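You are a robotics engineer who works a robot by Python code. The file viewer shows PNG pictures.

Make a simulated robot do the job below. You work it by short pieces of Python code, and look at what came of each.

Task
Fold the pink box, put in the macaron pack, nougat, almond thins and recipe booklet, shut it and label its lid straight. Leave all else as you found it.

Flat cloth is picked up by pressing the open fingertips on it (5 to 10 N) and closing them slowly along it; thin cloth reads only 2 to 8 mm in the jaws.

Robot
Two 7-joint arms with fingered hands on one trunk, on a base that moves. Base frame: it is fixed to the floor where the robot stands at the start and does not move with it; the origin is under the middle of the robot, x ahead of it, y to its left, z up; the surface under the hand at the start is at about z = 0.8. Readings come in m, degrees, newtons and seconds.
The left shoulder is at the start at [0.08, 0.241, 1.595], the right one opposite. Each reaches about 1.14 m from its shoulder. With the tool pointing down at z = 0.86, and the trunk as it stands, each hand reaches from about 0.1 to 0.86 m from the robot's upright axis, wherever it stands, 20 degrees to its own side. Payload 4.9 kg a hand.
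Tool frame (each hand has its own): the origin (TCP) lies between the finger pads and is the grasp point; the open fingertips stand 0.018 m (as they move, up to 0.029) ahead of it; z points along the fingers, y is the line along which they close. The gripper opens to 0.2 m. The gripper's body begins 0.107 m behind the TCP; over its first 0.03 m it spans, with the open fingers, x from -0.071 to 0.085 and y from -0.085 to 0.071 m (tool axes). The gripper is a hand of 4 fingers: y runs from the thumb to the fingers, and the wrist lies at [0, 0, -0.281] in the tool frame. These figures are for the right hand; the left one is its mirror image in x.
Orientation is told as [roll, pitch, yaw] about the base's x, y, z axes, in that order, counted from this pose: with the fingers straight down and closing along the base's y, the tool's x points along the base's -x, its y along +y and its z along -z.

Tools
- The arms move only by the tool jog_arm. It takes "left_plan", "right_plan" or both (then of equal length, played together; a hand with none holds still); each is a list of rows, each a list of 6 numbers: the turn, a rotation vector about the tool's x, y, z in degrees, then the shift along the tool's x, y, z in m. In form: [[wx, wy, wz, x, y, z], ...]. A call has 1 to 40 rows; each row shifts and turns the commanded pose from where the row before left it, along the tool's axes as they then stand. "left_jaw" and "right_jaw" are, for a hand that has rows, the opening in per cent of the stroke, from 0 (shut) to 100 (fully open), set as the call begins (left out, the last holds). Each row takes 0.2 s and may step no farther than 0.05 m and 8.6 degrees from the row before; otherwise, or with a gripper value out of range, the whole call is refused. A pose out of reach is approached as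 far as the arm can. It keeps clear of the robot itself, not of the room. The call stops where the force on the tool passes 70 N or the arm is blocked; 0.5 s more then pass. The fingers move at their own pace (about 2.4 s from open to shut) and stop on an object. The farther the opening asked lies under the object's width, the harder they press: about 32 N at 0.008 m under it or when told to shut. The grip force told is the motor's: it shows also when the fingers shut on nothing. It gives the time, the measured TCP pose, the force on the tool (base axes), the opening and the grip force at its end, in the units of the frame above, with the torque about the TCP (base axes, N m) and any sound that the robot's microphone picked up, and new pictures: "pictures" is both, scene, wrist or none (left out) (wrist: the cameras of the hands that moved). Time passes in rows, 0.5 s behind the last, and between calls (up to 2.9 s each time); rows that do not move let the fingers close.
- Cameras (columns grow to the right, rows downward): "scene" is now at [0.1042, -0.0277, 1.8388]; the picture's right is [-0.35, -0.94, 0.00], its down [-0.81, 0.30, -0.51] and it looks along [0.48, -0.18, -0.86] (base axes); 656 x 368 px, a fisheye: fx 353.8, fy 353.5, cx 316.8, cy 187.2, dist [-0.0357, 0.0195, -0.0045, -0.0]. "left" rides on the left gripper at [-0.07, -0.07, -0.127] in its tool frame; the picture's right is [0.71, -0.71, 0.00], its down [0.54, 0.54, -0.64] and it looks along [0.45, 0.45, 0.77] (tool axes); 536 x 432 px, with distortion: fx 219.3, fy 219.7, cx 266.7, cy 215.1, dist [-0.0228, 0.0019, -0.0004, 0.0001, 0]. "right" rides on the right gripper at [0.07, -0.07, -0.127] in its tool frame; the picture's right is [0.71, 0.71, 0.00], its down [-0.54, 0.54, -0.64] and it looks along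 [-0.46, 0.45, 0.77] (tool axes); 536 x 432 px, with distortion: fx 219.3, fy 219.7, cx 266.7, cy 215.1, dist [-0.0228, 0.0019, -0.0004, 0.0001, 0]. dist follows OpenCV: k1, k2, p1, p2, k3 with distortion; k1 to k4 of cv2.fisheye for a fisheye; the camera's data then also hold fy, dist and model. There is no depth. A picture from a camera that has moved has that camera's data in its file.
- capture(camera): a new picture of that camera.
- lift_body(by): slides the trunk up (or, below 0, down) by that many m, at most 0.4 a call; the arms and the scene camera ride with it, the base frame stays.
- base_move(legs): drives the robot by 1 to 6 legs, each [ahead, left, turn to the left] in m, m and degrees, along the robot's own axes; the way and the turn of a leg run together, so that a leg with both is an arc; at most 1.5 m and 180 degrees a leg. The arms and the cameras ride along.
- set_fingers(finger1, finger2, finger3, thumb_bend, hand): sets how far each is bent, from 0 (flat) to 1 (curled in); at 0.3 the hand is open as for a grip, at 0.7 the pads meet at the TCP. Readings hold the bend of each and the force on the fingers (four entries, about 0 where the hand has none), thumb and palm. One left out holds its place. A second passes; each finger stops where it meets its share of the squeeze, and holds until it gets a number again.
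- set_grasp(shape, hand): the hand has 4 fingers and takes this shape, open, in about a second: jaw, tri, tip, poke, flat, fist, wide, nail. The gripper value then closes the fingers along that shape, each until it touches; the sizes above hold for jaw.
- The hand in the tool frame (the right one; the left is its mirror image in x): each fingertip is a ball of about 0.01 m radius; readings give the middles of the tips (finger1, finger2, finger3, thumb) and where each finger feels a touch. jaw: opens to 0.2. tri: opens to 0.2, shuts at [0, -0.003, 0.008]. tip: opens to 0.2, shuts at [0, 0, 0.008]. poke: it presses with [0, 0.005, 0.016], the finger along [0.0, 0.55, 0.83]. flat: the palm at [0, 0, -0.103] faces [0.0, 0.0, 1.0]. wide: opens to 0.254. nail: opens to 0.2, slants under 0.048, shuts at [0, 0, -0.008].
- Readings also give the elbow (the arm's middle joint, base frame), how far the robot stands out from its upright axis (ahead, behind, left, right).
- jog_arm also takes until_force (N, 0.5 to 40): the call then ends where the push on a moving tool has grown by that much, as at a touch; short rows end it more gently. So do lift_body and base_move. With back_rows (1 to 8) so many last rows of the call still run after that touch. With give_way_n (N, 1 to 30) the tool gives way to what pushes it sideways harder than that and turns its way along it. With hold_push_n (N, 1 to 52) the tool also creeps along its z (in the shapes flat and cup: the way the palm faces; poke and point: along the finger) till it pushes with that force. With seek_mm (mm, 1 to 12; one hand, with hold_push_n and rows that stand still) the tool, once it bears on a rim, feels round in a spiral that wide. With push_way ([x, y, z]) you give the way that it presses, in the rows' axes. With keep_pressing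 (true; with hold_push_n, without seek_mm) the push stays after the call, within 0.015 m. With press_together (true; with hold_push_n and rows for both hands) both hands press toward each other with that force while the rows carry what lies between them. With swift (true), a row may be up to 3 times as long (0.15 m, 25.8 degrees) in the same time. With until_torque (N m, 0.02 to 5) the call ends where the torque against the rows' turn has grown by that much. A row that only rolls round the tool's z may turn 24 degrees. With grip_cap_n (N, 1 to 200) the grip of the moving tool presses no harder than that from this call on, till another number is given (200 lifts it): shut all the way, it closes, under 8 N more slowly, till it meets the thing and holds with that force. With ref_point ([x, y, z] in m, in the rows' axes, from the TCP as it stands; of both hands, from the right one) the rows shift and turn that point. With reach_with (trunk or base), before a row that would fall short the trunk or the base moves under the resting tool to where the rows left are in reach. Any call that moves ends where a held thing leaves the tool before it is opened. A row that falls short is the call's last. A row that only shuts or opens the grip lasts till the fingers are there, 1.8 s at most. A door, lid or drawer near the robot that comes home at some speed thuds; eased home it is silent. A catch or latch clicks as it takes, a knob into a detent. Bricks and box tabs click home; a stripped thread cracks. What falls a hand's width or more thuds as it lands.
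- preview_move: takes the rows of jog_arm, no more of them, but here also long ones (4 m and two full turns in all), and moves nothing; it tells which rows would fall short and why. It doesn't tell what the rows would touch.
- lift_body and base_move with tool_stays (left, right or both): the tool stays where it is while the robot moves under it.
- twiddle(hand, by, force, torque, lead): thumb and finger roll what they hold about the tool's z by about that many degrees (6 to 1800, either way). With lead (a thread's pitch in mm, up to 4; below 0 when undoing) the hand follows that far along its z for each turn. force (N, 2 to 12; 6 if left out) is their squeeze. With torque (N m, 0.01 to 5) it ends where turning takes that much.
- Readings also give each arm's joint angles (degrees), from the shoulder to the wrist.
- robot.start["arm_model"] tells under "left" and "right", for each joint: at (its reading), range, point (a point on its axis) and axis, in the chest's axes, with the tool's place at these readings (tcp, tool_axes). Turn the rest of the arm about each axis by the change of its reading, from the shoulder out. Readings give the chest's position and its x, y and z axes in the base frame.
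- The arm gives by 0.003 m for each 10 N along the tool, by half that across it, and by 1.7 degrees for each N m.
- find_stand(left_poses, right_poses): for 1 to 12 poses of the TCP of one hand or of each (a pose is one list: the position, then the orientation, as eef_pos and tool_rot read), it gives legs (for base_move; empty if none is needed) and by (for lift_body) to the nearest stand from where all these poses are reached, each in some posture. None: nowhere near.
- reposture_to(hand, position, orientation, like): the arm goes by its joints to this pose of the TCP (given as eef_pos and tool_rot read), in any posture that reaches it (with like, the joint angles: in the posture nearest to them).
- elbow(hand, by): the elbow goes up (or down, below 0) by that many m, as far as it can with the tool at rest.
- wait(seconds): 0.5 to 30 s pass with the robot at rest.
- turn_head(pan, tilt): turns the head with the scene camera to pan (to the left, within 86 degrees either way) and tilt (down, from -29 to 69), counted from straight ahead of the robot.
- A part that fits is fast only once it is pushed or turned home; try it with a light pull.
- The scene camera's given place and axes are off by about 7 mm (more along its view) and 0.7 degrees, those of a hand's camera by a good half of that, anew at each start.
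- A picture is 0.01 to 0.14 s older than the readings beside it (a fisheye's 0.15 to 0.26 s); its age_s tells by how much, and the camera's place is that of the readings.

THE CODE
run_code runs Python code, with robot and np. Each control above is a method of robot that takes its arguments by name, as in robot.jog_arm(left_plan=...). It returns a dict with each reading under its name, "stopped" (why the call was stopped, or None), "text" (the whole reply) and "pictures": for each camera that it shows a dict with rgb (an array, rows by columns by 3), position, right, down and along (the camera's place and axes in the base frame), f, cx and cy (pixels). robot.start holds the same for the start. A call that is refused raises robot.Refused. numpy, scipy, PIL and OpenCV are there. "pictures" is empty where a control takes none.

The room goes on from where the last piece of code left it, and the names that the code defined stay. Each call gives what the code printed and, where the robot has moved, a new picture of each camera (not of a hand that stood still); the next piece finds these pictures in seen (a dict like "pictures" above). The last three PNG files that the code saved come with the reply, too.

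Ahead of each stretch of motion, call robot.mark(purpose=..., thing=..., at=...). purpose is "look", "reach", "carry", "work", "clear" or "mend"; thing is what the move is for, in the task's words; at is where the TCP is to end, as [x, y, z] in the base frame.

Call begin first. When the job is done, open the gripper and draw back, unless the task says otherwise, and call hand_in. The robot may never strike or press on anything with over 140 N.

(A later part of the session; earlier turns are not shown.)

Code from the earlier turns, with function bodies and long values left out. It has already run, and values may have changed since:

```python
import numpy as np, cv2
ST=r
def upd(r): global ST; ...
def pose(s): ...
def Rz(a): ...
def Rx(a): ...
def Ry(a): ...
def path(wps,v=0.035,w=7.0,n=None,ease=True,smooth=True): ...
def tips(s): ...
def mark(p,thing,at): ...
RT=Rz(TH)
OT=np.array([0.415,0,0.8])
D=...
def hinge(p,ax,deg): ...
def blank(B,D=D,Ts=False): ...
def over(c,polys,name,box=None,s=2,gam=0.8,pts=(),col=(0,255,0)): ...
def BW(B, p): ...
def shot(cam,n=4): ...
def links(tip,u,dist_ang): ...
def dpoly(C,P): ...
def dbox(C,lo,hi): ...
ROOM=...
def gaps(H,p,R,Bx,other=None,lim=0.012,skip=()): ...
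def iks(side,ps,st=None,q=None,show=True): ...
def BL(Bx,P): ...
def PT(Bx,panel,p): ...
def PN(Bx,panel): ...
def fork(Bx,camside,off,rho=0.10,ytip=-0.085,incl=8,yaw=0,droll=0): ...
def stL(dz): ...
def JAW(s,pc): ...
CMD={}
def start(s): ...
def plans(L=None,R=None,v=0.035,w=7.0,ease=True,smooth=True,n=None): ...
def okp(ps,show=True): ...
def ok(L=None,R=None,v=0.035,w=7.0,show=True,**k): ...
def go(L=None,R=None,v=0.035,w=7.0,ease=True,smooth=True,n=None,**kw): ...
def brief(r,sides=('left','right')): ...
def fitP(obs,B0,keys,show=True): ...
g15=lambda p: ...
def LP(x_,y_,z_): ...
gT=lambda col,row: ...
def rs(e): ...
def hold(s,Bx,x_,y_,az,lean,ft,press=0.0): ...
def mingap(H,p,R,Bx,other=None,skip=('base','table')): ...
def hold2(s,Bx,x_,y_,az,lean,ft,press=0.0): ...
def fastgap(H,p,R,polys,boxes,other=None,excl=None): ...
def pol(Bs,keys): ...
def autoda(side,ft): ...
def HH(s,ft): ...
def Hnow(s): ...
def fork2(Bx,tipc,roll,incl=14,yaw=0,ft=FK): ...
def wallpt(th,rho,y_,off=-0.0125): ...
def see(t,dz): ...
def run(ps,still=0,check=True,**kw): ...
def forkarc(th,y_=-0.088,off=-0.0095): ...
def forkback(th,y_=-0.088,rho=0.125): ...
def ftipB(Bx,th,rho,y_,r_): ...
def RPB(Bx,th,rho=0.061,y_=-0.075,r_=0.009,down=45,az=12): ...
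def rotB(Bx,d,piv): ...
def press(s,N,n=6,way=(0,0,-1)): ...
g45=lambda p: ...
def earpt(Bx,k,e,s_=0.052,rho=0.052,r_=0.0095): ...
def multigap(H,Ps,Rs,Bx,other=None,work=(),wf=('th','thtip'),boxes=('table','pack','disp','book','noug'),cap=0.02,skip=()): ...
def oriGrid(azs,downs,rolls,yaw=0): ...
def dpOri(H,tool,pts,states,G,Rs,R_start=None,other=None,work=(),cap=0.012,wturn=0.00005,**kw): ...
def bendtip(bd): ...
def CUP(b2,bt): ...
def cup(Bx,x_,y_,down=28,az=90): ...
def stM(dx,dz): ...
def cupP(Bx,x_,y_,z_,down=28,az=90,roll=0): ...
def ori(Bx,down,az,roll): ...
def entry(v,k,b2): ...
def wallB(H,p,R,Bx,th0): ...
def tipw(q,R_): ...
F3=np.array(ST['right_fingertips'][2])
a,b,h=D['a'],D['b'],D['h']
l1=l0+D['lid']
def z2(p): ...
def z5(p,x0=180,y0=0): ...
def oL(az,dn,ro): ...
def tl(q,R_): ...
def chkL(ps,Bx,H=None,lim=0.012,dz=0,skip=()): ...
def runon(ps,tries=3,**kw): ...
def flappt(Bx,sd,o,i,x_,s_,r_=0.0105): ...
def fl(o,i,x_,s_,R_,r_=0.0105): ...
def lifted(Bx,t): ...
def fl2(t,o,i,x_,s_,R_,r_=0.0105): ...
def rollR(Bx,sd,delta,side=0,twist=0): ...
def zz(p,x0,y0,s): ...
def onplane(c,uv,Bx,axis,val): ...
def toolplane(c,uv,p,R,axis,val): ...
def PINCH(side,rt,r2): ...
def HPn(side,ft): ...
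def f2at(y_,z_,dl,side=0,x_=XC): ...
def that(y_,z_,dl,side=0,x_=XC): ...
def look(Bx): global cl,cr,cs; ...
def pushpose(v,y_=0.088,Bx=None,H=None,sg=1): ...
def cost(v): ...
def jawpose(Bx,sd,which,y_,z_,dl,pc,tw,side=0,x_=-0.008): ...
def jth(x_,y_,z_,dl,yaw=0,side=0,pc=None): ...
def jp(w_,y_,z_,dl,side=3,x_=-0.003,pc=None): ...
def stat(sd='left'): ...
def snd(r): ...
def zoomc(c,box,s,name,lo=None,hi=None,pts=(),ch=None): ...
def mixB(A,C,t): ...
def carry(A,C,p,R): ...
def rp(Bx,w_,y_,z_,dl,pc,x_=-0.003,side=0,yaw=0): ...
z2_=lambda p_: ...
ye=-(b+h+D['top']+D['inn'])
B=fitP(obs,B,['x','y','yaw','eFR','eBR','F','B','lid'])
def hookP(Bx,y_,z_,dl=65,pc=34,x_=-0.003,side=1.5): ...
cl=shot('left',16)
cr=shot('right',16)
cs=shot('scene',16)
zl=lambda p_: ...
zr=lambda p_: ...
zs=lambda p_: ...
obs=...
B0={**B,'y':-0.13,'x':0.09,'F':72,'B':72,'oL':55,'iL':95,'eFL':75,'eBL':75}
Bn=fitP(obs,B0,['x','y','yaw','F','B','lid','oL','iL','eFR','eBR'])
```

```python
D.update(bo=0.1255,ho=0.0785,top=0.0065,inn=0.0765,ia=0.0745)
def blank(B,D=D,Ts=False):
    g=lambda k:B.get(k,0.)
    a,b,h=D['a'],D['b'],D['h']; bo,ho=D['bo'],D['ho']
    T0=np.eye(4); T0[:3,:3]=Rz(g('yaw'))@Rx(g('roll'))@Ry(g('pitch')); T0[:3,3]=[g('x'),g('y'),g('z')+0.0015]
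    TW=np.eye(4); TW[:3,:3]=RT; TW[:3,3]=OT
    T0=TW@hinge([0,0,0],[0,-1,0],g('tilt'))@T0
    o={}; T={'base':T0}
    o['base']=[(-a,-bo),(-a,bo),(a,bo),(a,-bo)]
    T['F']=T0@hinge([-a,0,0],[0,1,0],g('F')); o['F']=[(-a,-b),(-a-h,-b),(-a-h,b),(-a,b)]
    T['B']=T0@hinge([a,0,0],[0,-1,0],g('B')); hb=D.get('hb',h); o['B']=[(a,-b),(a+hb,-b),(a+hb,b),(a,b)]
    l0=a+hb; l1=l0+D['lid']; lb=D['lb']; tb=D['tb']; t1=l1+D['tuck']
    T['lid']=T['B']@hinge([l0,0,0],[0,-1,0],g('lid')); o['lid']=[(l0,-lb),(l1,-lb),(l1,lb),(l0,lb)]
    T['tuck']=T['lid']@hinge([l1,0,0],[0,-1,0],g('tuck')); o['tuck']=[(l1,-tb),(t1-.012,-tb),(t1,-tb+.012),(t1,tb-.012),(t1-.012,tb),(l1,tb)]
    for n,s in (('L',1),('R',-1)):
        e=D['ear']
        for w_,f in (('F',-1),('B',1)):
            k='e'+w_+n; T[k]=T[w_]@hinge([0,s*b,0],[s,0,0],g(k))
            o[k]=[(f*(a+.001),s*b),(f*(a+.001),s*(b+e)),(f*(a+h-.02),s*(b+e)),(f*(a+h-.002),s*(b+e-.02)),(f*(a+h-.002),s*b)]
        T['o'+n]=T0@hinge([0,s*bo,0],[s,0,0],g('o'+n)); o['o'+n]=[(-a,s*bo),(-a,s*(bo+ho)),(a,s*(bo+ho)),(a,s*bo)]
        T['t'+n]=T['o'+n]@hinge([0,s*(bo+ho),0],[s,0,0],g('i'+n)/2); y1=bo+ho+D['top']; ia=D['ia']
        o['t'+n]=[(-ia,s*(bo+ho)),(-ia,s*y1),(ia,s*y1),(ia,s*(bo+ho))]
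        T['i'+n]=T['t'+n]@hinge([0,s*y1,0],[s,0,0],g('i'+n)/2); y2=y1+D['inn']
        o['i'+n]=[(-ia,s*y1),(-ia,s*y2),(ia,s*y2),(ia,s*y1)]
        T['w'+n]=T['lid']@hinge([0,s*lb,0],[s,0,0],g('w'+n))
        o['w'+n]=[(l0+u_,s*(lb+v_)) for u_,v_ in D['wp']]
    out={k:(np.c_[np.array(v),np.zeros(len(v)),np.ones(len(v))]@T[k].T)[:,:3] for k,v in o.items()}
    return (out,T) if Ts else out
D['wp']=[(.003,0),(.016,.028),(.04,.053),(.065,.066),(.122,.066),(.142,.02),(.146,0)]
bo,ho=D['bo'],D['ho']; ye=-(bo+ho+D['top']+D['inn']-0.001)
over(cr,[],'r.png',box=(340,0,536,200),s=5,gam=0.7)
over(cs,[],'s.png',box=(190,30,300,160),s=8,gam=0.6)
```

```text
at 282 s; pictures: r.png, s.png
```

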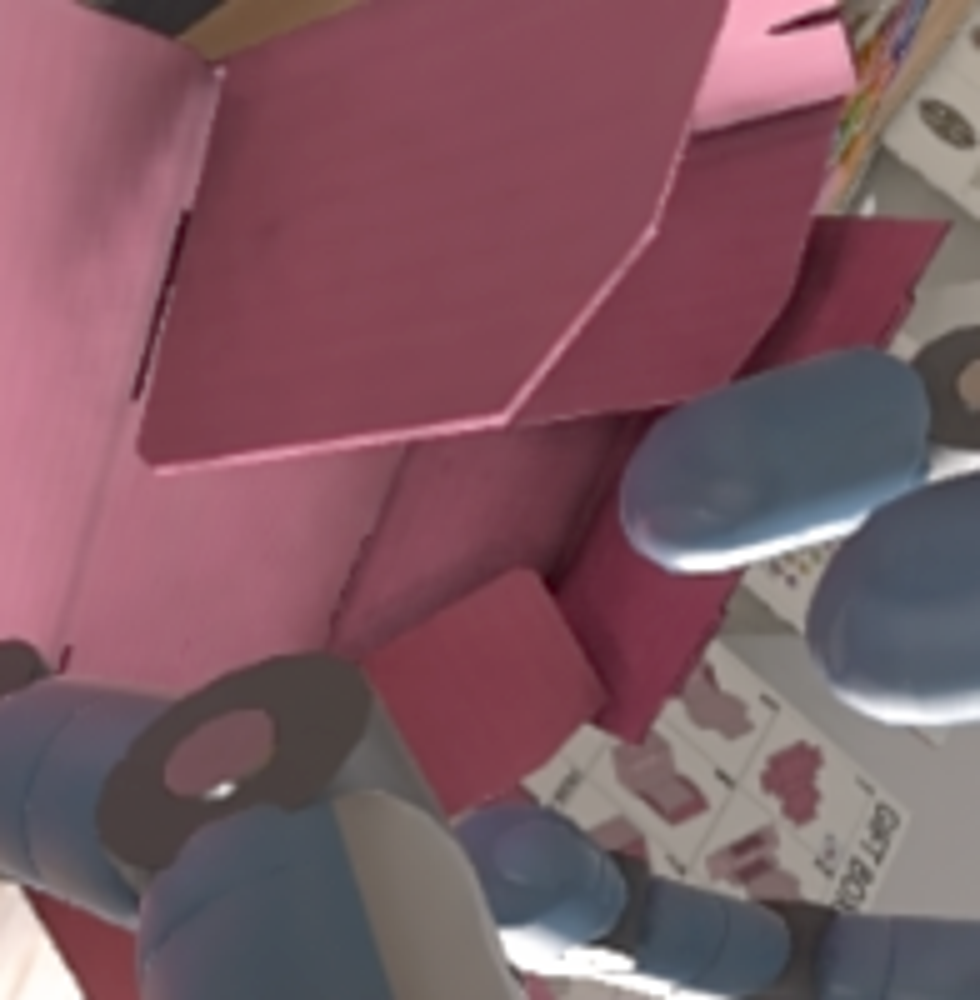

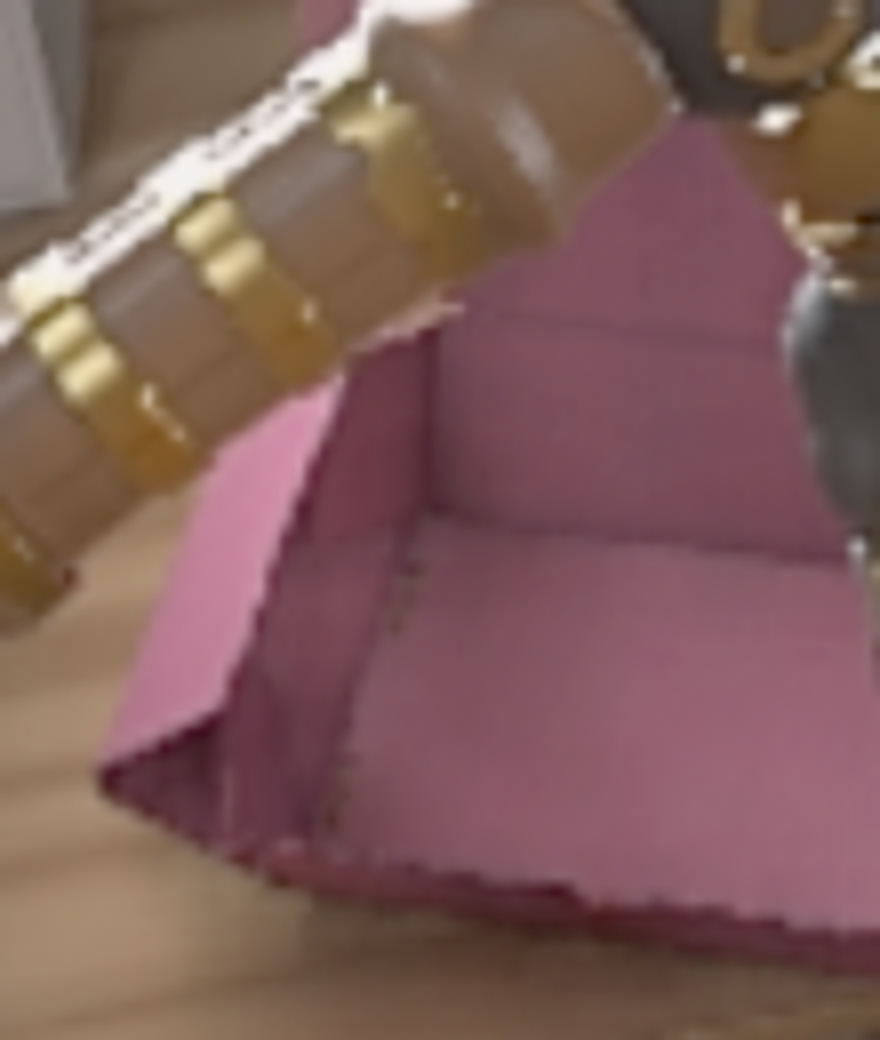

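```python
zr5=lambda p_: zz(p_,340,0,5); zs8=lambda p_: zz(p_,190,30,8)
obs=[(cl,'iR',(-D['ia'],ye),z2_((436,90))),(cl,'oR',(-a,-bo-ho),z2_((587,87))),(cl,'base',(-a+0.0015,-b+0.001),zl((622,322))),(cl,'base',(a-0.001,-b+0.001),z2_((675,412))),(cl,'F',(-a-h,-b),zl((700,60))),
(cl,'base',((a,-b),(a,b)),z2_((1040,520))),(cl,'base',((-a+0.0015,-b),(-a+0.0015,b)),z2_((1060,148))),(cl,'B',((a+h,-b),(a+h,b)),z2_((1040,678))),
(cr,'iR',(D['ia'],ye),z2_((497,428))),(cr,'oR',(a,-bo-ho),zr((368,955))),(cr,'base',(-a,-b),zr((770,72))),(cr,'eFR',(-a-.001,-b-D['ear']),zr((697,468))),(cr,'iR',((-0.07,ye),(0.07,ye)),zr((93,60))),
(cs,'base',(a,b),zs((425,312))),(cs,'iR',(-D['ia'],ye),zz((828,650),170,0,4)),(cs,'iR',(D['ia'],ye),zz((840,463),170,0,4)),(cs,'oL',(-a,bo+ho),zs((68,600))),(cs,'iL',(-D['ia'],-ye),zs((205,522))),(cs,'F',(-a-h,b),zs((270,680))),
(cl,'eFR',(-a-.001,-b-D['ear']),zl((155,852))),(cl,'eBR',(a+.001,-b-D['ear']),z2_((611,374))),(cs,'tuck',(l1,-0.108),zz((640,92),170,0,4)),
(cr,'eBL',(a+.001,b+D['ear']),zr5((530,566))),(cr,'eBL',(a+h-.02,b+D['ear']),zr5((608,700))),(cr,'iL',(-D['ia'],-ye),zr5((948,222))),(cr,'iL',(D['ia'],-ye),zr5((643,742))),(cr,'F',(-a-h,b),zr5((845,95))),(cr,'eFL',(-a-h+.002,b+D['ear']-.02),zr5((798,288))),
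(cs,'eBL',((a,b),(a,b+0.07)),zs8((310,548))),(cs,'eFL',(-a-h+.002,b+D['ear']-.02),zs8((222,760)))]
B=fitP(obs,Bn,['x','y','yaw','F','B','lid','oL','iL','eFR','eBR','eFL','eBL'])
over(cs,blank(B),'s.png',box=(170,0,430,200),s=4,gam=0.7); over(cr,blank(B),'r.png',box=(340,0,536,200),s=5,gam=0.7)
print(F3)
def CUP2(b2,bt,r1=0.0322,r3=0.012):
    r2,z2=bendtip(b2); rt,zt=bendtip(bt)
    return [[r1,0.003,0.018],[0,r2,z2],[-r3,0.0025,0.013],[0,-rt,zt]]
for b2 in (0.02,0.12):
  for bt in (0.25,):
    H=HH('right',CUP2(b2,bt))
    for x_ in (0,0.01,0.02,0.03):
      for az in (75,82,90,98):
        R_=ori(B,17.5,az,0); p_=BW(B,[x_,-0.15,0.0135])-R_@np.array([-0.036,0,-0.046])
        tp=BL(B,p_+np.array(CUP2(b2,bt))@R_.T)
        print(b2,x_,az,'f2',tp[1].round(3),'th',tp[3].round(3),gaps(H,p_,R_,B,lim=0.004,skip=('oR','iR','tR','base','table')))
```

```text
res [ -2.   -0.3  -2.2   0.1   0.2   0.    0.8   0.6  -0.7  -0.9  -1.9   0.6
  -0.    1.5   5.9   0.7   3.1   0.9  -0.9  -1.9   0.7   1.5   0.1  -1.4
  -0.4  -1.2   1.8  -1.6  -1.6   1.4  -0.1   0.1  -7.7  -1.1   2.5  -2.4
   0.1  -0.4  -0.3   0.2  -1.6   0.5  -2.4   0.1   0.8   0.   -2.4   2.5
   2.6  -1.5   0.1   4.6  -0.   -1.  -10.1] {'x': 0.1094, 'y': -0.1368, 'yaw': -22.4607, 'F': 73.6409, 'B': 48.5289, 'lid': -8.5653, 'oL': 45.2111, 'iL': 98.2455, 'eFR': 62.0303, 'eBR': 59.3763, 'eFL': 74.552, 'eBL': 79.7129}
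[-0.0325  0.0042  0.0187]
0.02 0 75 f2 [ 0.144 -0.139  0.048] th [-0.099 -0.064  0.023] {'F:th': -10, 'F:thtip': -2, 'eFR:th': -9}
0.02 0 82 f2 [ 0.143 -0.123  0.043] th [-0.107 -0.076  0.028] {'F:th': -6, 'B:f2': 2, 'eFR:th': -6, 'eBR:f2': 2, 'wR:f2': 4}
0.02 0 90 f2 [ 0.139 -0.105  0.037] th [-0.115 -0.09   0.032] {'F:th': 0, 'B:f2': -7, 'lid:f2': 2, 'eFR:th': 0, 'eBR:f2': -7}
0.02 0 98 f2 [ 0.133 -0.088  0.031] th [-0.121 -0.105  0.037] {'B:f2': -13, 'eBR:f2': -12}
0.02 0.01 75 f2 [ 0.154 -0.139  0.048] th [-0.089 -0.064  0.023] {'F:th': -12, 'F:thtip': -12, 'eFR:th': -11, 'wR:f2': 4}
0.02 0.01 82 f2 [ 0.153 -0.123  0.043] th [-0.097 -0.076  0.028] {'F:th': -12, 'F:thtip': -5, 'eFR:th': -11, 'wR:f2': 4}
0.02 0.01 90 f2 [ 0.149 -0.105  0.037] th [-0.105 -0.09   0.032] {'F:th': -9, 'F:thtip': 1, 'B:f2': -1, 'lid:f2': 4, 'eFR:th': -9, 'eBR:f2': -1, 'wR:f2': 4}
0.02 0.01 98 f2 [ 0.143 -0.088  0.031] th [-0.111 -0.105  0.037] {'F:th': -1, 'B:f2': -5, 'lid:f2': 3, 'eFR:th': -1, 'eBR:f2': -5}
0.02 0.02 75 f2 [ 0.164 -0.139  0.048] th [-0.079 -0.064  0.023] {'F:th': -4, 'F:thtip': -4, 'eFR:th': -10}
0.02 0.02 82 f2 [ 0.163 -0.123  0.043] th [-0.087 -0.076  0.028] {'F:th': -10, 'F:thtip': -11, 'eFR:th': -13}
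0.02 0.02 90 f2 [ 0.159 -0.105  0.037] th [-0.095 -0.09   0.032] {'F:th': -13, 'F:thtip': -8, 'eFR:th': -13, 'wR:f2': 4}
0.02 0.02 98 f2 [ 0.153 -0.088  0.031] th [-0.101 -0.105  0.037] {'F:th': -11, 'F:thtip': -4, 'B:f2': 0, 'lid:f2': 4, 'eFR:th': -11, 'eBR:f2': 0, 'wR:f2': 4}
0.02 0.03 75 f2 [ 0.174 -0.139  0.048] th [-0.069 -0.064  0.023] {'eFR:th': -14}
0.02 0.03 82 f2 [ 0.173 -0.123  0.043] th [-0.077 -0.076  0.028] {'F:th': -1, 'F:thtip': -2, 'eFR:th': -11}
0.02 0.03 90 f2 [ 0.169 -0.105  0.037] th [-0.085 -0.09   0.032] {'F:th': -6, 'F:thtip': -8, 'eFR:th': -12, 'wR:f2': 4}
0.02 0.03 98 f2 [ 0.163 -0.088  0.031] th [-0.091 -0.105  0.037] {'F:th': -9, 'F:thtip': -12, 'eFR:th': -11, 'eFR:thtip': 3, 'wR:f2': 4}
0.12 0 75 f2 [ 0.136 -0.129  0.044] th [-0.099 -0.064  0.023] {'F:th': -10, 'F:thtip': -2, 'B:f2': 2, 'B:f2tip': 1, 'eFR:th': -9, 'eBR:f2': 2, 'eBR:f2tip': 1, 'wR:f2tip': 4}
0.12 0 82 f2 [ 0.134 -0.114  0.04 ] th [-0.107 -0.076  0.028] {'F:th': -6, 'B:f2': -5, 'B:f2tip': 0, 'lid:f2': 2, 'lid:f2tip': 4, 'eFR:th': -6, 'eBR:f2': -5, 'eBR:f2tip': 2}
0.12 0 90 f2 [ 0.129 -0.098  0.035] th [-0.115 -0.09   0.032] {'F:th': 0, 'B:f2': -13, 'B:f2tip': 0, 'eFR:th': 0, 'eBR:f2': -13}
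0.12 0 98 f2 [ 0.122 -0.082  0.03 ] th [-0.121 -0.105  0.037] {'B:f2': -13, 'B:f2tip': -2, 'eBR:f2': -12}
0.12 0.01 75 f2 [ 0.146 -0.129  0.044] th [-0.089 -0.064  0.023] {'F:th': -12, 'F:thtip': -12, 'eFR:th': -11, 'wR:f2': 4}
0.12 0.01 82 f2 [ 0.144 -0.114  0.04 ] th [-0.097 -0.076  0.028] {'F:th': -12, 'F:thtip': -5, 'B:f2': 0, 'eFR:th': -11, 'eBR:f2': 0, 'wR:f2': 4}
0.12 0.01 90 f2 [ 0.139 -0.098  0.035] th [-0.105 -0.09   0.032] {'F:th': -9, 'F:thtip': 1, 'B:f2': -6, 'lid:f2': 2, 'eFR:th': -9, 'eBR:f2': -6}
0.12 0.01 98 f2 [ 0.132 -0.082  0.03 ] th [-0.111 -0.105  0.037] {'F:th': -1, 'B:f2': -9, 'eFR:th': -1, 'eBR:f2': -10}
0.12 0.02 75 f2 [ 0.156 -0.129  0.044] th [-0.079 -0.064  0.023] {'F:th': -4, 'F:thtip': -4, 'eFR:th': -10, 'wR:f2': 4}
0.12 0.02 82 f2 [ 0.154 -0.114  0.04 ] th [-0.087 -0.076  0.028] {'F:th': -10, 'F:thtip': -11, 'eFR:th': -13, 'wR:f2': 4}
0.12 0.02 90 f2 [ 0.149 -0.098  0.035] th [-0.095 -0.09   0.032] {'F:th': -13, 'F:thtip': -8, 'B:f2': 0, 'lid:f2': 4, 'eFR:th': -13, 'eBR:f2': 0}
0.12 0.02 98 f2 [ 0.142 -0.082  0.03 ] th [-0.101 -0.105  0.037] {'F:th': -11, 'F:thtip': -4, 'B:f2': -5, 'lid:f2': 3, 'eFR:th': -11, 'eBR:f2': -5}
0.12 0.03 75 f2 [ 0.166 -0.129  0.044] th [-0.069 -0.064  0.023] {'eFR:th': -14}
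0.12 0.03 82 f2 [ 0.164 -0.114  0.04 ] th [-0.077 -0.076  0.028] {'F:th': -1, 'F:thtip': -2, 'eFR:th': -11, 'wR:f2': 4}
0.12 0.03 90 f2 [ 0.159 -0.098  0.035] th [-0.085 -0.09   0.032] {'F:th': -6, 'F:thtip': -8, 'eFR:th': -12, 'wR:f2': 4}
0.12 0.03 98 f2 [ 0.152 -0.082  0.03 ] th [-0.091 -0.105  0.037] {'F:th': -9, 'F:thtip': -12, 'B:f2': 2, 'eFR:th': -11, 'eFR:thtip': 3, 'eBR:f2': 2, 'wR:f2': 4}
at 282 s; pictures: s.png, r.png
```

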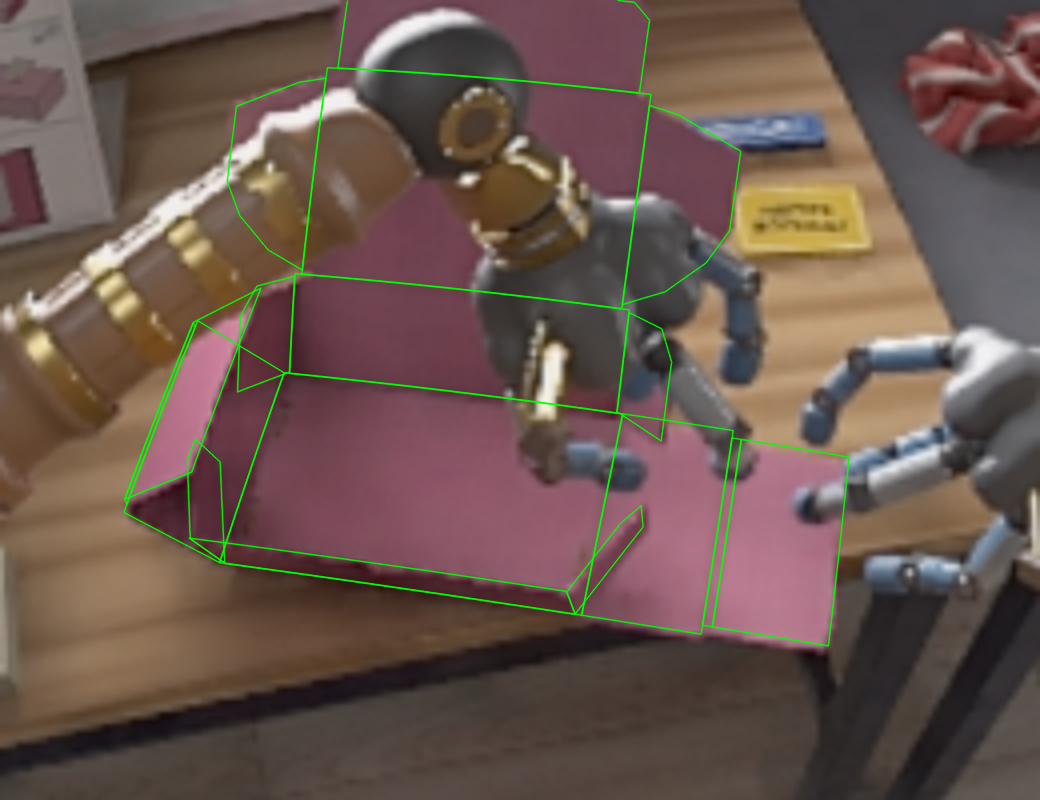

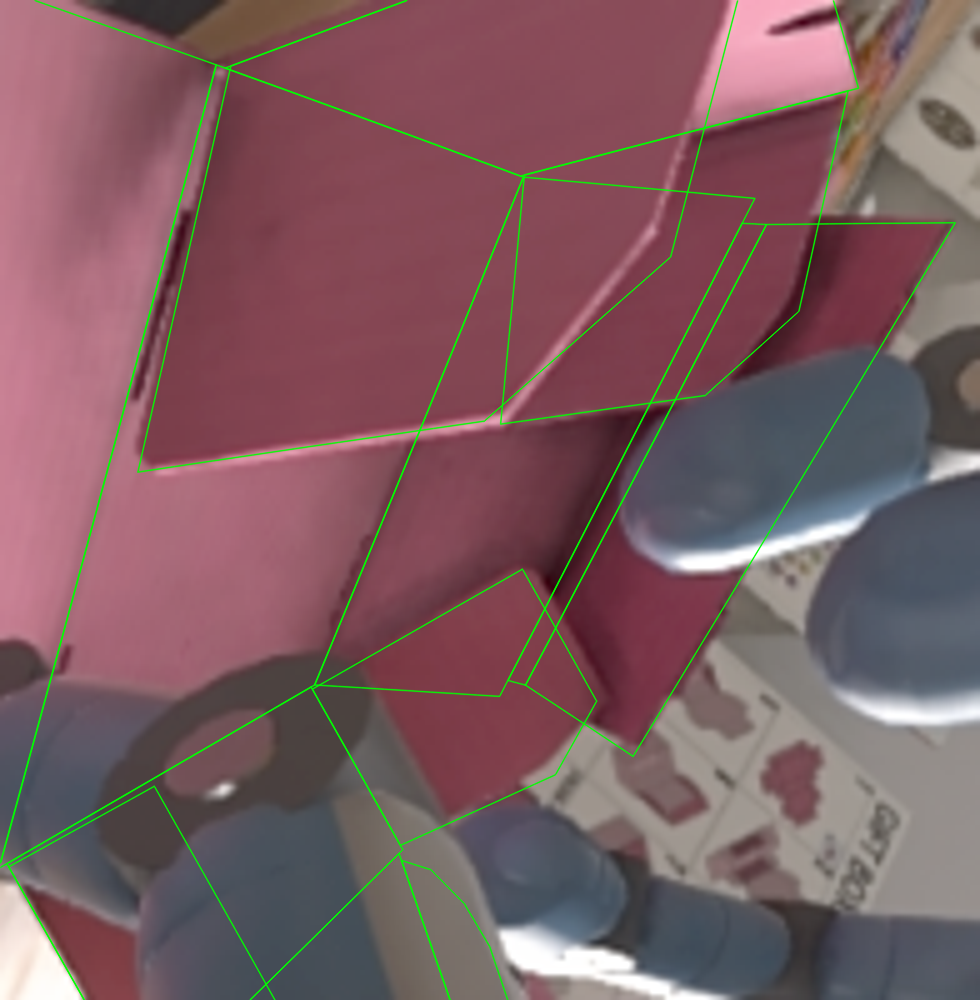

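```python
def cupT(Bx,x_,y_,z_,dn,az,roll=0,b2=0.28):
    R_=ori(Bx,dn,az,roll); return BW(Bx,[x_,y_,z_])-R_@np.array(CUP2(b2,0.2)[1]),R_
FT=CUP2(0.28,0.2); Hc=HH('right',FT)
wpc=[cupT(B,0.150,-0.215,0.045,22,102),cupT(B,0.140,-0.14,0.028,20,102),cupT(B,0.137,-0.103,0.026,19,102),cupT(B,0.113,-0.090,0.036,17.5,91)]
pin=jawpose(B,'L','out',0.028,0.016,80,4,-45,side=3,x_=-0.008); HP=HH('left',JAW('left',4))
pp=path(wpc,v=0.012,w=4); th=B['B']
for p_,R_ in pp:
    th=wallB(Hc,p_,R_,B,th); Bx={**B,'B':th}
    tp=BL(B,p_+np.array(FT)@R_.T)
    print(round(th),'f3',tp[2].round(3),'th',tp[3].round(3),gaps(Hc,p_,R_,Bx,(HP,*pin),lim=0.007))
print('pin',gaps(HP,*pin,{**B,'B':80},lim=0.012))
iks('right',[wpc[0]]+pp)
PC=45
for yaw_,y0 in ((B['yaw'],B['y']),(-10,B['y']),(0,B['y'])):
    Bx={**B,'yaw':yaw_,'B':89,'F':91}; q=iks('left',[pin],show=False)
    for P_ in [jawpose(Bx,'L','out',0.20,0.13,40,45,-45),jawpose(Bx,'L','out',0.20,0.034,22,45,-45),jawpose(Bx,'L','out',0.138,0.05,45,45,-45),jawpose(Bx,'L','out',0.138,0.03,88,35,-45,side=3)]:
        q=iks('left',[P_],q=q); print('    ',gaps(HH('left',JAW('left',45)),*P_,None,lim=0.03))
```

```text
49 f3 [ 0.04  -0.229  0.038] th [-0.078 -0.255  0.062] {}
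49 f3 [ 0.039 -0.219  0.035] th [-0.08  -0.246  0.059] {}
49 f3 [ 0.037 -0.208  0.032] th [-0.081 -0.235  0.055] {}
49 f3 [ 0.036 -0.197  0.029] th [-0.083 -0.224  0.052] {}
49 f3 [ 0.034 -0.186  0.026] th [-0.084 -0.213  0.05 ] {'eBR:f1tip': 7}
49 f3 [ 0.033 -0.175  0.024] th [-0.086 -0.202  0.048] {'eBR:f1tip': 5}
49 f3 [ 0.032 -0.163  0.023] th [-0.087 -0.191  0.046] {'iR:f3': 7}
49 f3 [ 0.031 -0.152  0.022] th [-0.087 -0.18   0.045] {'eBR:f3': 7, 'eBR:f3tip': 6, 'iR:f3': 5}
49 f3 [ 0.032 -0.139  0.021] th [-0.087 -0.168  0.044] {'eBR:f3': 6, 'oR:f3': 6, 'tR:f3': 6, 'iR:f3': 3, 'iR:palm': 5, 'table:f3': 6}
49 f3 [ 0.031 -0.128  0.02 ] th [-0.088 -0.156  0.043] {'eBR:f3': 5, 'oR:f3': 4, 'tR:f3': 3, 'iR:f3': 2, 'iR:palm': 4, 'table:f3': 4, 'table:palm': 6}
49 f3 [ 0.026 -0.118  0.02 ] th [-0.093 -0.145  0.042] {'base:f3': 7, 'B:f2': 6, 'eBR:f2': 6, 'oR:f3': 3, 'tR:f3': 2, 'iR:f3': 1, 'iR:palm': 3, 'table:f3': 3, 'table:palm': 5}
49 f3 [ 0.021 -0.109  0.02 ] th [-0.1  -0.13  0.04] {'base:f3': 7, 'F:th': 4, 'F:thtip': -2, 'B:f2': -1, 'B:f2tip': 5, 'eFR:th': 3, 'eFR:thtip': -2, 'eBR:f2': -1, 'oR:f3': 2, 'tR:f3': 2, 'iR:f3': 1, 'iR:palm': 2, 'table:f3': 3, 'table:palm': 5}
58 f3 [ 0.014 -0.1    0.021] th [-0.108 -0.116  0.039] {'F:th': -2, 'F:thtip': 2, 'B:f2': -2, 'B:f2tip': 6, 'eFR:th': -2, 'eFR:thtip': 3, 'eBR:f2': -2, 'oR:f3': 2, 'tR:f3': 2, 'iR:f3': 0, 'iR:palm': 2, 'table:f3': 3, 'table:palm': 5}
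69 f3 [ 0.007 -0.093  0.023] th [-0.115 -0.104  0.039] {'F:th': 1, 'B:f2': -1, 'eFR:th': 1, 'eBR:f2': -1, 'eBR:f3': 4, 'oR:f3': 2, 'tR:f3': 2, 'iR:f3': 1, 'iR:palm': 2, 'table:f3': 3, 'table:palm': 5}
75 f3 [ 0.003 -0.09   0.023] th [-0.119 -0.098  0.038] {'F:th': 2, 'B:f2': -1, 'eFR:th': 2, 'eBR:f2': -1, 'eBR:f3': 6, 'oR:f3': 2, 'tR:f3': 2, 'iR:f3': 1, 'iR:palm': 2, 'table:f3': 3, 'table:palm': 5}
pin {'base:f1tip': 6, 'base:f2tip': 7, 'base:f3': 9, 'base:f3tip': 4, 'base:th': 9, 'base:thtip': 2, 'table:f1tip': 8, 'table:f2tip': 9, 'table:f3tip': 6, 'table:th': 9, 'table:thtip': 5}
right ik [ 73.  -7. -53.  97.  67. -90.   3.] err 0.0002
left ik [ 45.  54. -72.  73. 101. -95. -43.] err 0.0
     {}
left ik [  33.   52.  -66.   38.  112. -101.  -69.] err 0.0
     {'table:f3': 9, 'table:f3tip': 9, 'table:th': 9, 'table:thtip': 9, 'pack:th': 9, 'disp:palm': 1, 'disp:wrist': 9}
left ik [ 44.  50. -78.  76.  93. -87. -41.] err 0.0
     {}
left ik [ 39.  58. -95.  95.  57. -85.  -9.] err 0.0
     {'table:f1': 9, 'table:f1tip': 9, 'table:f2tip': 9, 'table:f3': 9, 'table:f3tip': 9, 'table:th': 9, 'table:thtip': 9}
left ik [ 58.  48. -75.  89.  95. -89. -30.] err 0.0
     {}
left ik [ 54.  41. -71.  65. 106. -91. -53.] err 0.0
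     {'table:f3': 9, 'table:f3tip': 9, 'table:th': 9, 'table:thtip': 9, 'pack:th': 7, 'pack:palm': 9, 'disp:palm': 2, 'disp:wrist': 9}
left ik [ 55.  44. -81.  89.  86. -82. -28.] err 0.0001
     {}
left ik [ 42.  55. -94. 100.  54. -88.   4.] err 0.0
     {'table:f1': 9, 'table:f1tip': 9, 'table:f2tip': 9, 'table:f3': 9, 'table:f3tip': 9, 'table:th': 9, 'table:thtip': 9}
left ik [ 69.  42. -79. 101.  89. -85. -20.] err 0.0002
     {}
left ik [ 70.  33. -78.  81. 100. -85. -44.] err 0.0
     {'table:f3': 9, 'table:f3tip': 9, 'table:th': 9, 'table:thtip': 9, 'pack:f3': 9, 'pack:th': 9, 'pack:palm': 9}
left ik [ 65.  39. -86.  99.  79. -78. -18.] err 0.0001
     {}
left ik [ 44.  51. -94. 103.  50. -92.  14.] err 0.0
     {'table:f1': 9, 'table:f1tip': 9, 'table:f2tip': 9, 'table:f3': 9, 'table:f3tip': 9, 'table:th': 9, 'table:thtip': 9}
at 282 s; pictures: none, as the robot has not moved
```

```python
def gaps(H,p,R,Bx,other=None,lim=0.012,skip=()):
    nm,C,rad=H; C=p+C@R.T; o={}
    dd={k:dpoly(C,P)-0.001 for k,P in blank(Bx).items()} if Bx is not None else {}
    dd.update({k:dbox(C,*v) for k,v in ROOM.items()})
    if other is not None:
        H2,p2,R2=other; C2=p2+H2[1]@R2.T; dd['hand']=(np.linalg.norm(C[:,None]-C2[None],axis=2)-H2[2]).min(1)
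    for k,d in dd.items():
        if k in skip: continue
        d=d-rad
        for i in np.where(d<lim)[0]:
            key=k+':'+nm[i].replace('tip',''); o[key]=min(o.get(key,999),int(round(d[i]*1000)))
    return o
FT=CUP(0.26,0.06); Hc=HH('right',FT)
def cup3(Bx,x_,y_,z_,dn,az,roll=0):
    "f3 tip at x,y,z"
    return cupP(Bx,x_,y_,z_,dn,az,roll)
for roll in (-10,10):
    P_=cup3(B,0.03,-0.11,0.016,19,100,roll); print(roll,BL(B,P_[0]+np.array(FT)@P_[1].T).round(3).tolist())
for sg in (1,-1):
  wpc=[cup3(B,0.036,-0.235,0.035,22,101,11*sg),cup3(B,0.032,-0.16,0.019,18,101,11*sg),cup3(B,0.028,-0.120,0.017,17,100,11*sg),cup3(B,0.008,-0.100,0.016,17,95,5*sg),cup3(B,-0.001,-0.090,0.015,17.5,90,0)]
  if BL(B,wpc[1][0]+wpc[1][1]@FT[1])[2]>0.04: continue
  pp=path(wpc,v=0.012,w=4); th=B['B']
  for p_,R_ in pp:
    th=wallB(Hc,p_,R_,B,th); Bx={**B,'B':th}
    tp=BL(B,p_+np.array(FT)@R_.T)
    print(round(th),'f2',tp[1].round(3),'th',tp[3].round(3),gaps(Hc,p_,R_,Bx,(HP,*pin),lim=0.007,skip=('table','tR')))
  wpc_=wpc
```

```text
-10 [[0.018, -0.092, 0.077], [0.133, -0.089, 0.063], [0.028, -0.111, 0.016], [-0.107, -0.154, 0.04]]
10 [[0.04, -0.088, 0.076], [0.145, -0.1, 0.026], [0.029, -0.111, 0.017], [-0.096, -0.136, 0.085]]
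49 f2 [ 0.151 -0.219  0.041] th [-0.088 -0.253  0.106] {}
49 f2 [ 0.15  -0.209  0.038] th [-0.088 -0.244  0.103] {}
49 f2 [ 0.15  -0.198  0.035] th [-0.089 -0.233  0.099] {}
49 f2 [ 0.149 -0.186  0.032] th [-0.089 -0.223  0.096] {}
49 f2 [ 0.149 -0.175  0.03 ] th [-0.09  -0.212  0.094] {}
49 f2 [ 0.148 -0.163  0.028] th [-0.091 -0.202  0.092] {}
49 f2 [ 0.147 -0.152  0.027] th [-0.092 -0.191  0.09 ] {}
49 f2 [ 0.147 -0.14   0.026] th [-0.092 -0.179  0.089] {'oR:f3': 7}
49 f2 [ 0.147 -0.128  0.026] th [-0.092 -0.167  0.088] {'eBR:f3': 6, 'oR:f3': 6}
49 f2 [ 0.146 -0.117  0.026] th [-0.093 -0.155  0.087] {'base:f3': 6, 'eBR:f3': 6, 'oR:f3': 6}
49 f2 [ 0.141 -0.109  0.027] th [-0.099 -0.145  0.085] {'base:f3': 5, 'oR:f3': 6}
49 f2 [ 0.134 -0.103  0.032] th [-0.109 -0.135  0.079] {'base:f3': 5, 'F:th': 4, 'B:f2': 1, 'lid:f2': 7, 'eFR:th': 5, 'eBR:f2': 1, 'oR:f3': 6}
58 f2 [ 0.125 -0.099  0.037] th [-0.121 -0.126  0.073] {'base:f3': 4, 'F:th': 5, 'B:f2': -1, 'eFR:th': 6, 'eBR:f2': -1, 'oR:f3': 6}
68 f2 [ 0.118 -0.095  0.042] th [-0.13  -0.117  0.065] {'base:f3': 4, 'B:f2': -2, 'eBR:f2': -2, 'oR:f3': 6}
77 f2 [ 0.112 -0.093  0.047] th [-0.137 -0.109  0.058] {'base:f3': 3, 'B:f2': -2, 'lid:f2': 7, 'eFR:f3': 5, 'eBR:f2': -2, 'oR:f3': 6}
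82 f2 [ 0.109 -0.092  0.05 ] th [-0.14  -0.105  0.054] {'base:f3': 2, 'B:f2': -1, 'lid:f2': 6, 'eFR:f3': 2, 'eBR:f2': -1, 'oR:f3': 6}
at 282 s; pictures: none, as the robot has not moved
```

```python
N_=PN(B,'base'); pr,Rr=pose('right'); CMD.clear()
print(BL(B,tips('right')).round(3))
pre_=cup3(B,0.038,-0.275,0.065,24,101,11)
wr=[(pr+N_@[-0.004,-0.012,0.045],Rr),pre_]
pinA=jawpose(B,'L','out',0.022,0.125,78,4,-45,side=3,x_=-0.008); pinB=jawpose(B,'L','out',0.028,0.02,80,4,-45,side=3,x_=-0.008)
wl=[jawpose(B,'L','out',-0.05,0.12,72,20,-45,side=3,x_=-0.008),jawpose(B,'L','out',0.022,0.075,79,4,-45,side=3,x_=-0.008),pinB]
ps=plans(L=wl,R=wr,n=13); print(okp(ps))
for i in range(13):
    Hl=HH('left',JAW('left',max(4,34-5*max(0,i-1))))
    g_=gaps(Hl,*ps['left'][i],B,(Hnow('right'),*ps['right'][i]),lim=0.012); g2_=gaps(Hnow('right'),*ps['right'][i],B,lim=0.008)
    if g_ or g2_: print(i,g_,g2_)
```

```text
[[ 0.013 -0.264  0.039]
 [ 0.066 -0.262  0.036]
 [ 0.062 -0.293  0.009]
 [-0.001 -0.316 -0.012]]
{'left': 13, 'right': 13} ['every row is in reach']
True
0 {} {'table:th': 5}
12 {'base:f1': 10, 'base:f2': 11, 'base:f3': 8, 'base:th': 6, 'table:f3': 10, 'table:th': 9} {}
at 282 s; pictures: scene
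```

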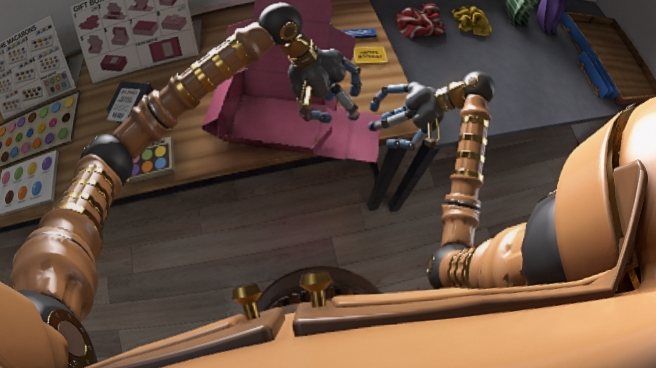

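```python
mark('mend','pink box: raise the walls again',pre_[0])
r=runon(ps,left_jaw=4); snd(r)
r=press('left',15,n=5)
r=upd(robot.set_grasp(shape='flat',hand='right'))
r=upd(robot.set_fingers(finger2=0.26,thumb_bend=0.06,hand='right')); brief(r); print(ST['right_fingertips'])
cs=shot('scene',4); cl=shot('left',8); cr=shot('right',4)
over(cs,blank(B),'s.png',box=(170,0,430,200),s=4,gam=0.7)
over(cl,blank(B),'l.png',s=2)
over(cr,blank(B),'r.png',s=2)
print(BL(B,tips('left')).round(4),BL(B,tips('right')).round(4))
```

```text
err left [ 0.1  1.9 -3.9] 0.3
  err right [ 0.3 -0.  -2.1] 0.5
t 285.0 stopped: None
  left [ 0.1091 -0.1135  0.0297] F(table) [ 0.3 -0.4  0.3] w 0.0073 ff [0.1, 0.0, 0.0, 0.0, 0.0, 0.1] q [36, 51, -91, 96, 57, -84, -8]
  right [ 0.0435 -0.4102  0.1041] F(table) [-0.8  0.2  0.7] w 0.0307 ff [0.0, 0.0, 0.0, 0.0, 0.0, 0.0] q [76, 11, -48, 97, 77, -109, 23]
SOUND: []
t 286.6 stopped: None
  left [ 0.109  -0.1132  0.024 ] F(table) [-0.8  1.8  9.8] w 0.0089 ff [0.1, 0.0, 7.3, 0.0, 8.3, 0.0] q [36, 51, -92, 95, 57, -84, -9]
    left_still pressing with : 15
    left_touch : [None, None, [0.0109, -0.0045, 0.0179], [0.0061, -0.0118, 0.0174]]
t 288.8 stopped: None
  left [ 0.1087 -0.1141  0.0243] F(table) [-0.2  1.5 14.6] w 0.0078 ff [0.1, 0.0, 2.8, 0.1, 12.9, 0.1] q [36, 51, -92, 95, 57, -84, -9]
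  right [ 0.044  -0.4087  0.1055] F(table) [-0.   0.  -0.1] w 0.0377 ff [0.0, 0.0, 0.1, 0.1, 0.1, 0.0] q [76, 11, -48, 97, 77, -109, 23]
    left_still pressing with : 15
    left_touch : [None, None, [0.0138, -0.0066, 0.0189], [0.005, -0.0138, 0.019]]
[[0.0326, 0.0055, 0.0195], [-0.0001, 0.0701, 0.0193], [-0.0317, 0.0025, 0.018], [0.0, -0.0372, 0.0175]]
[[-0.0184  0.0099  0.0133]
 [ 0.0008  0.0093  0.0135]
 [ 0.0003  0.0295  0.0112]
 [-0.0179  0.0288  0.0101]] [[ 0.0517 -0.2443  0.121 ]
 [ 0.1081 -0.2539  0.0767]
 [ 0.0369 -0.2736  0.0657]
 [ 0.0046 -0.2633  0.1034]]
at 289 s; pictures: scene, right, left, s.png, l.png, r.png
```

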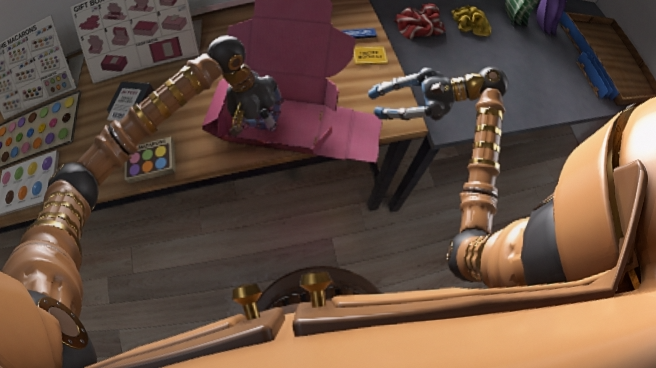

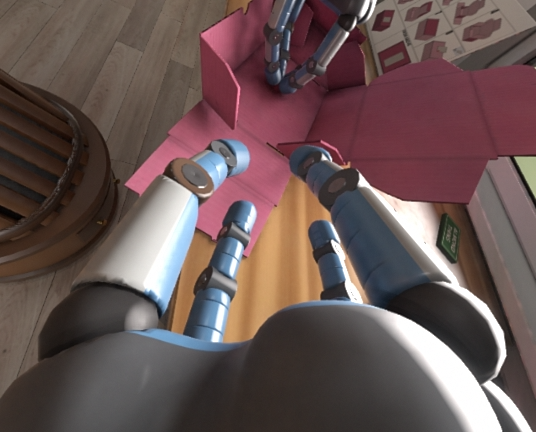

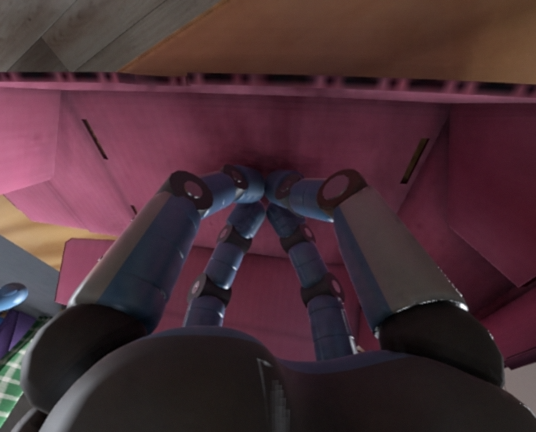

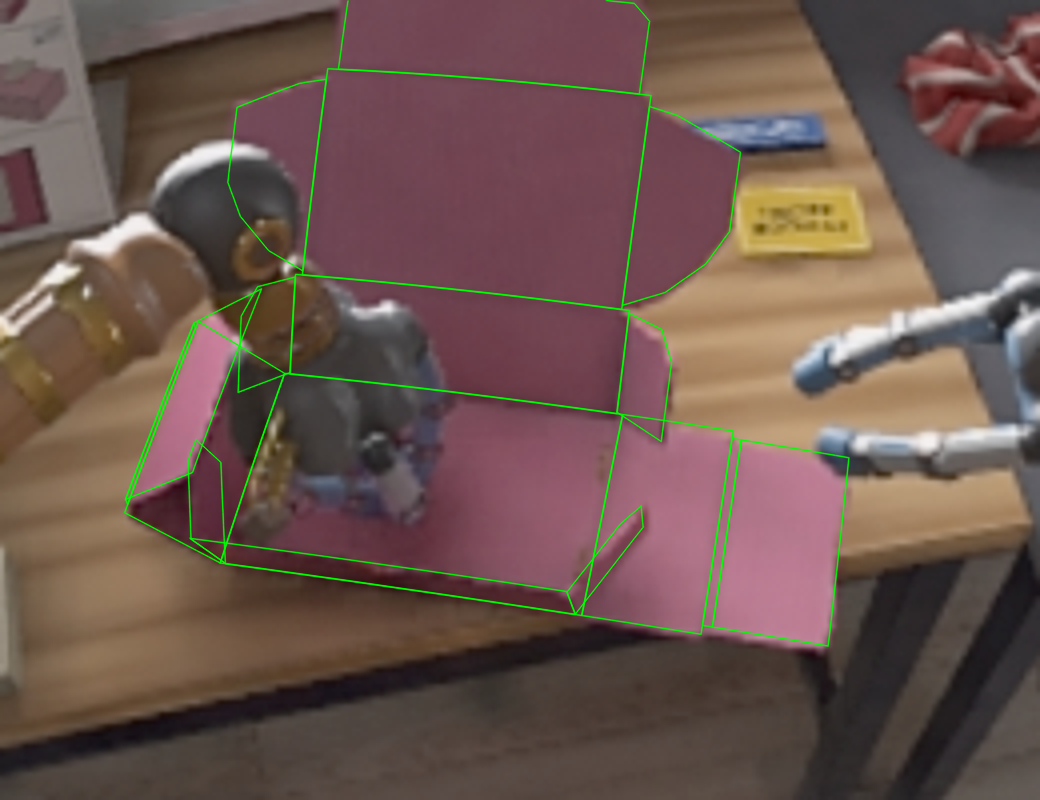

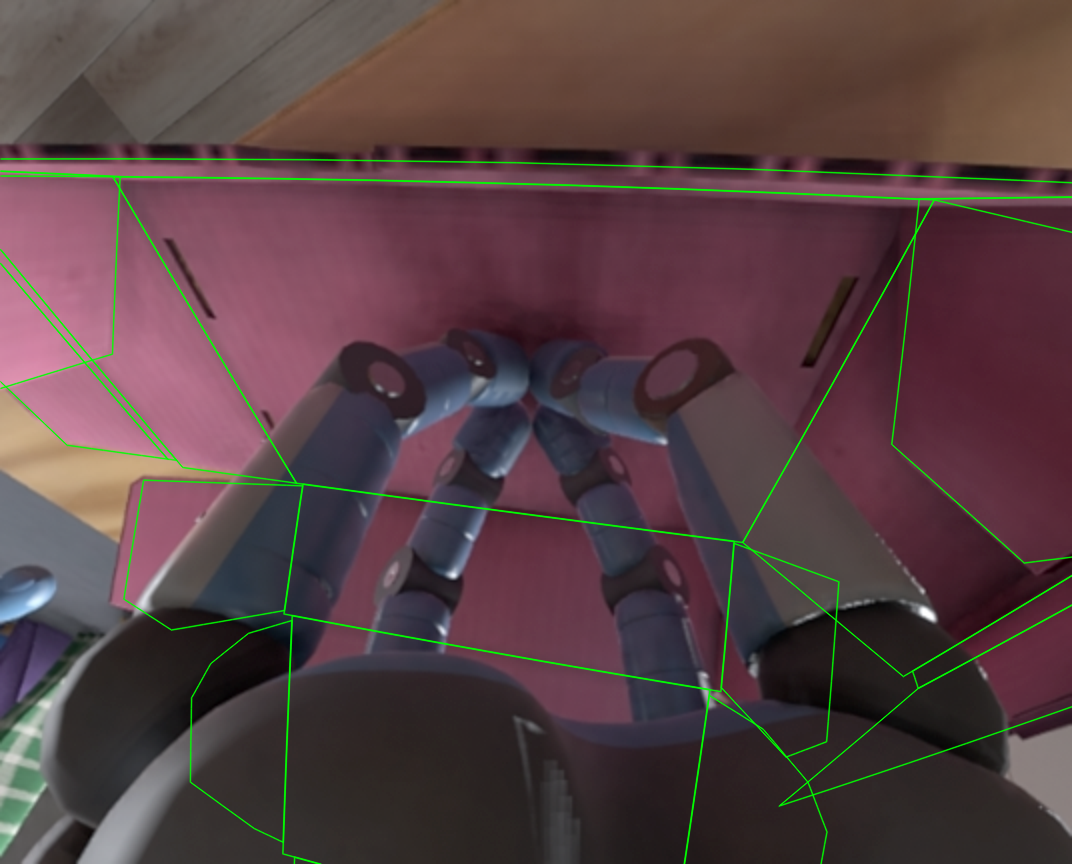

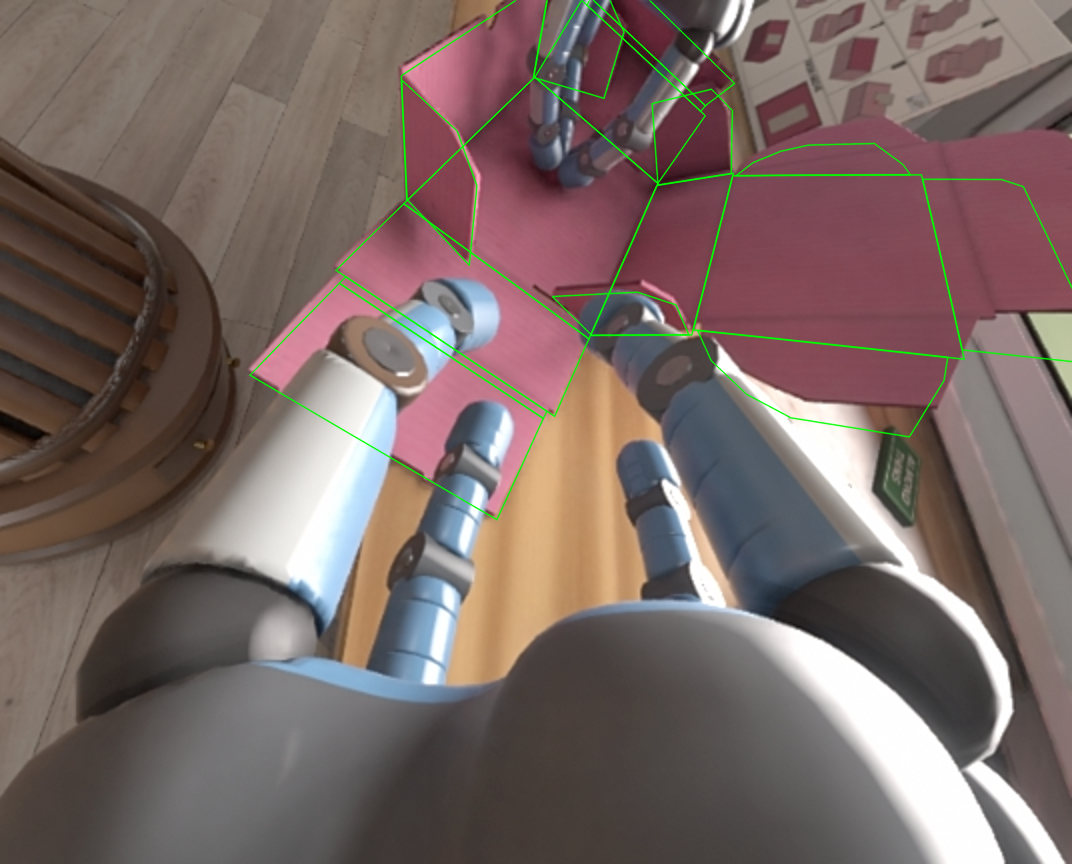

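```python
cl=shot('left',16); zoomc(cl,(380,90,480,230),7,'a.png',10,130)
B['lid']=3
r=go(R=[cup3(B,0.036,-0.235,0.035,22,101,11)],n=7,still=2); print(ST['right_fingertips'])
```

```text
err right [-0.2 -2.5 -2. ] 0.1
t 290.9 stopped: None
  right [ 0.056  -0.3761  0.0741] F(table) [-0.1 -0.2  0.2] w 0.1455 ff [0.0, 0.1, 0.0, 0.1, 0.0, 0.0] q [75, 9, -51, 93, 77, -104, 19]
    left_still pressing with : 15
    left_touch : [None, None, None, [0.0059, -0.0153, 0.0196]]
[[0.0326, 0.0055, 0.0195], [-0.0002, 0.1162, 0.0038], [-0.0317, 0.0025, 0.018], [0.0, -0.1485, -0.0169]]
at 291 s; pictures: scene, right, a.png
```

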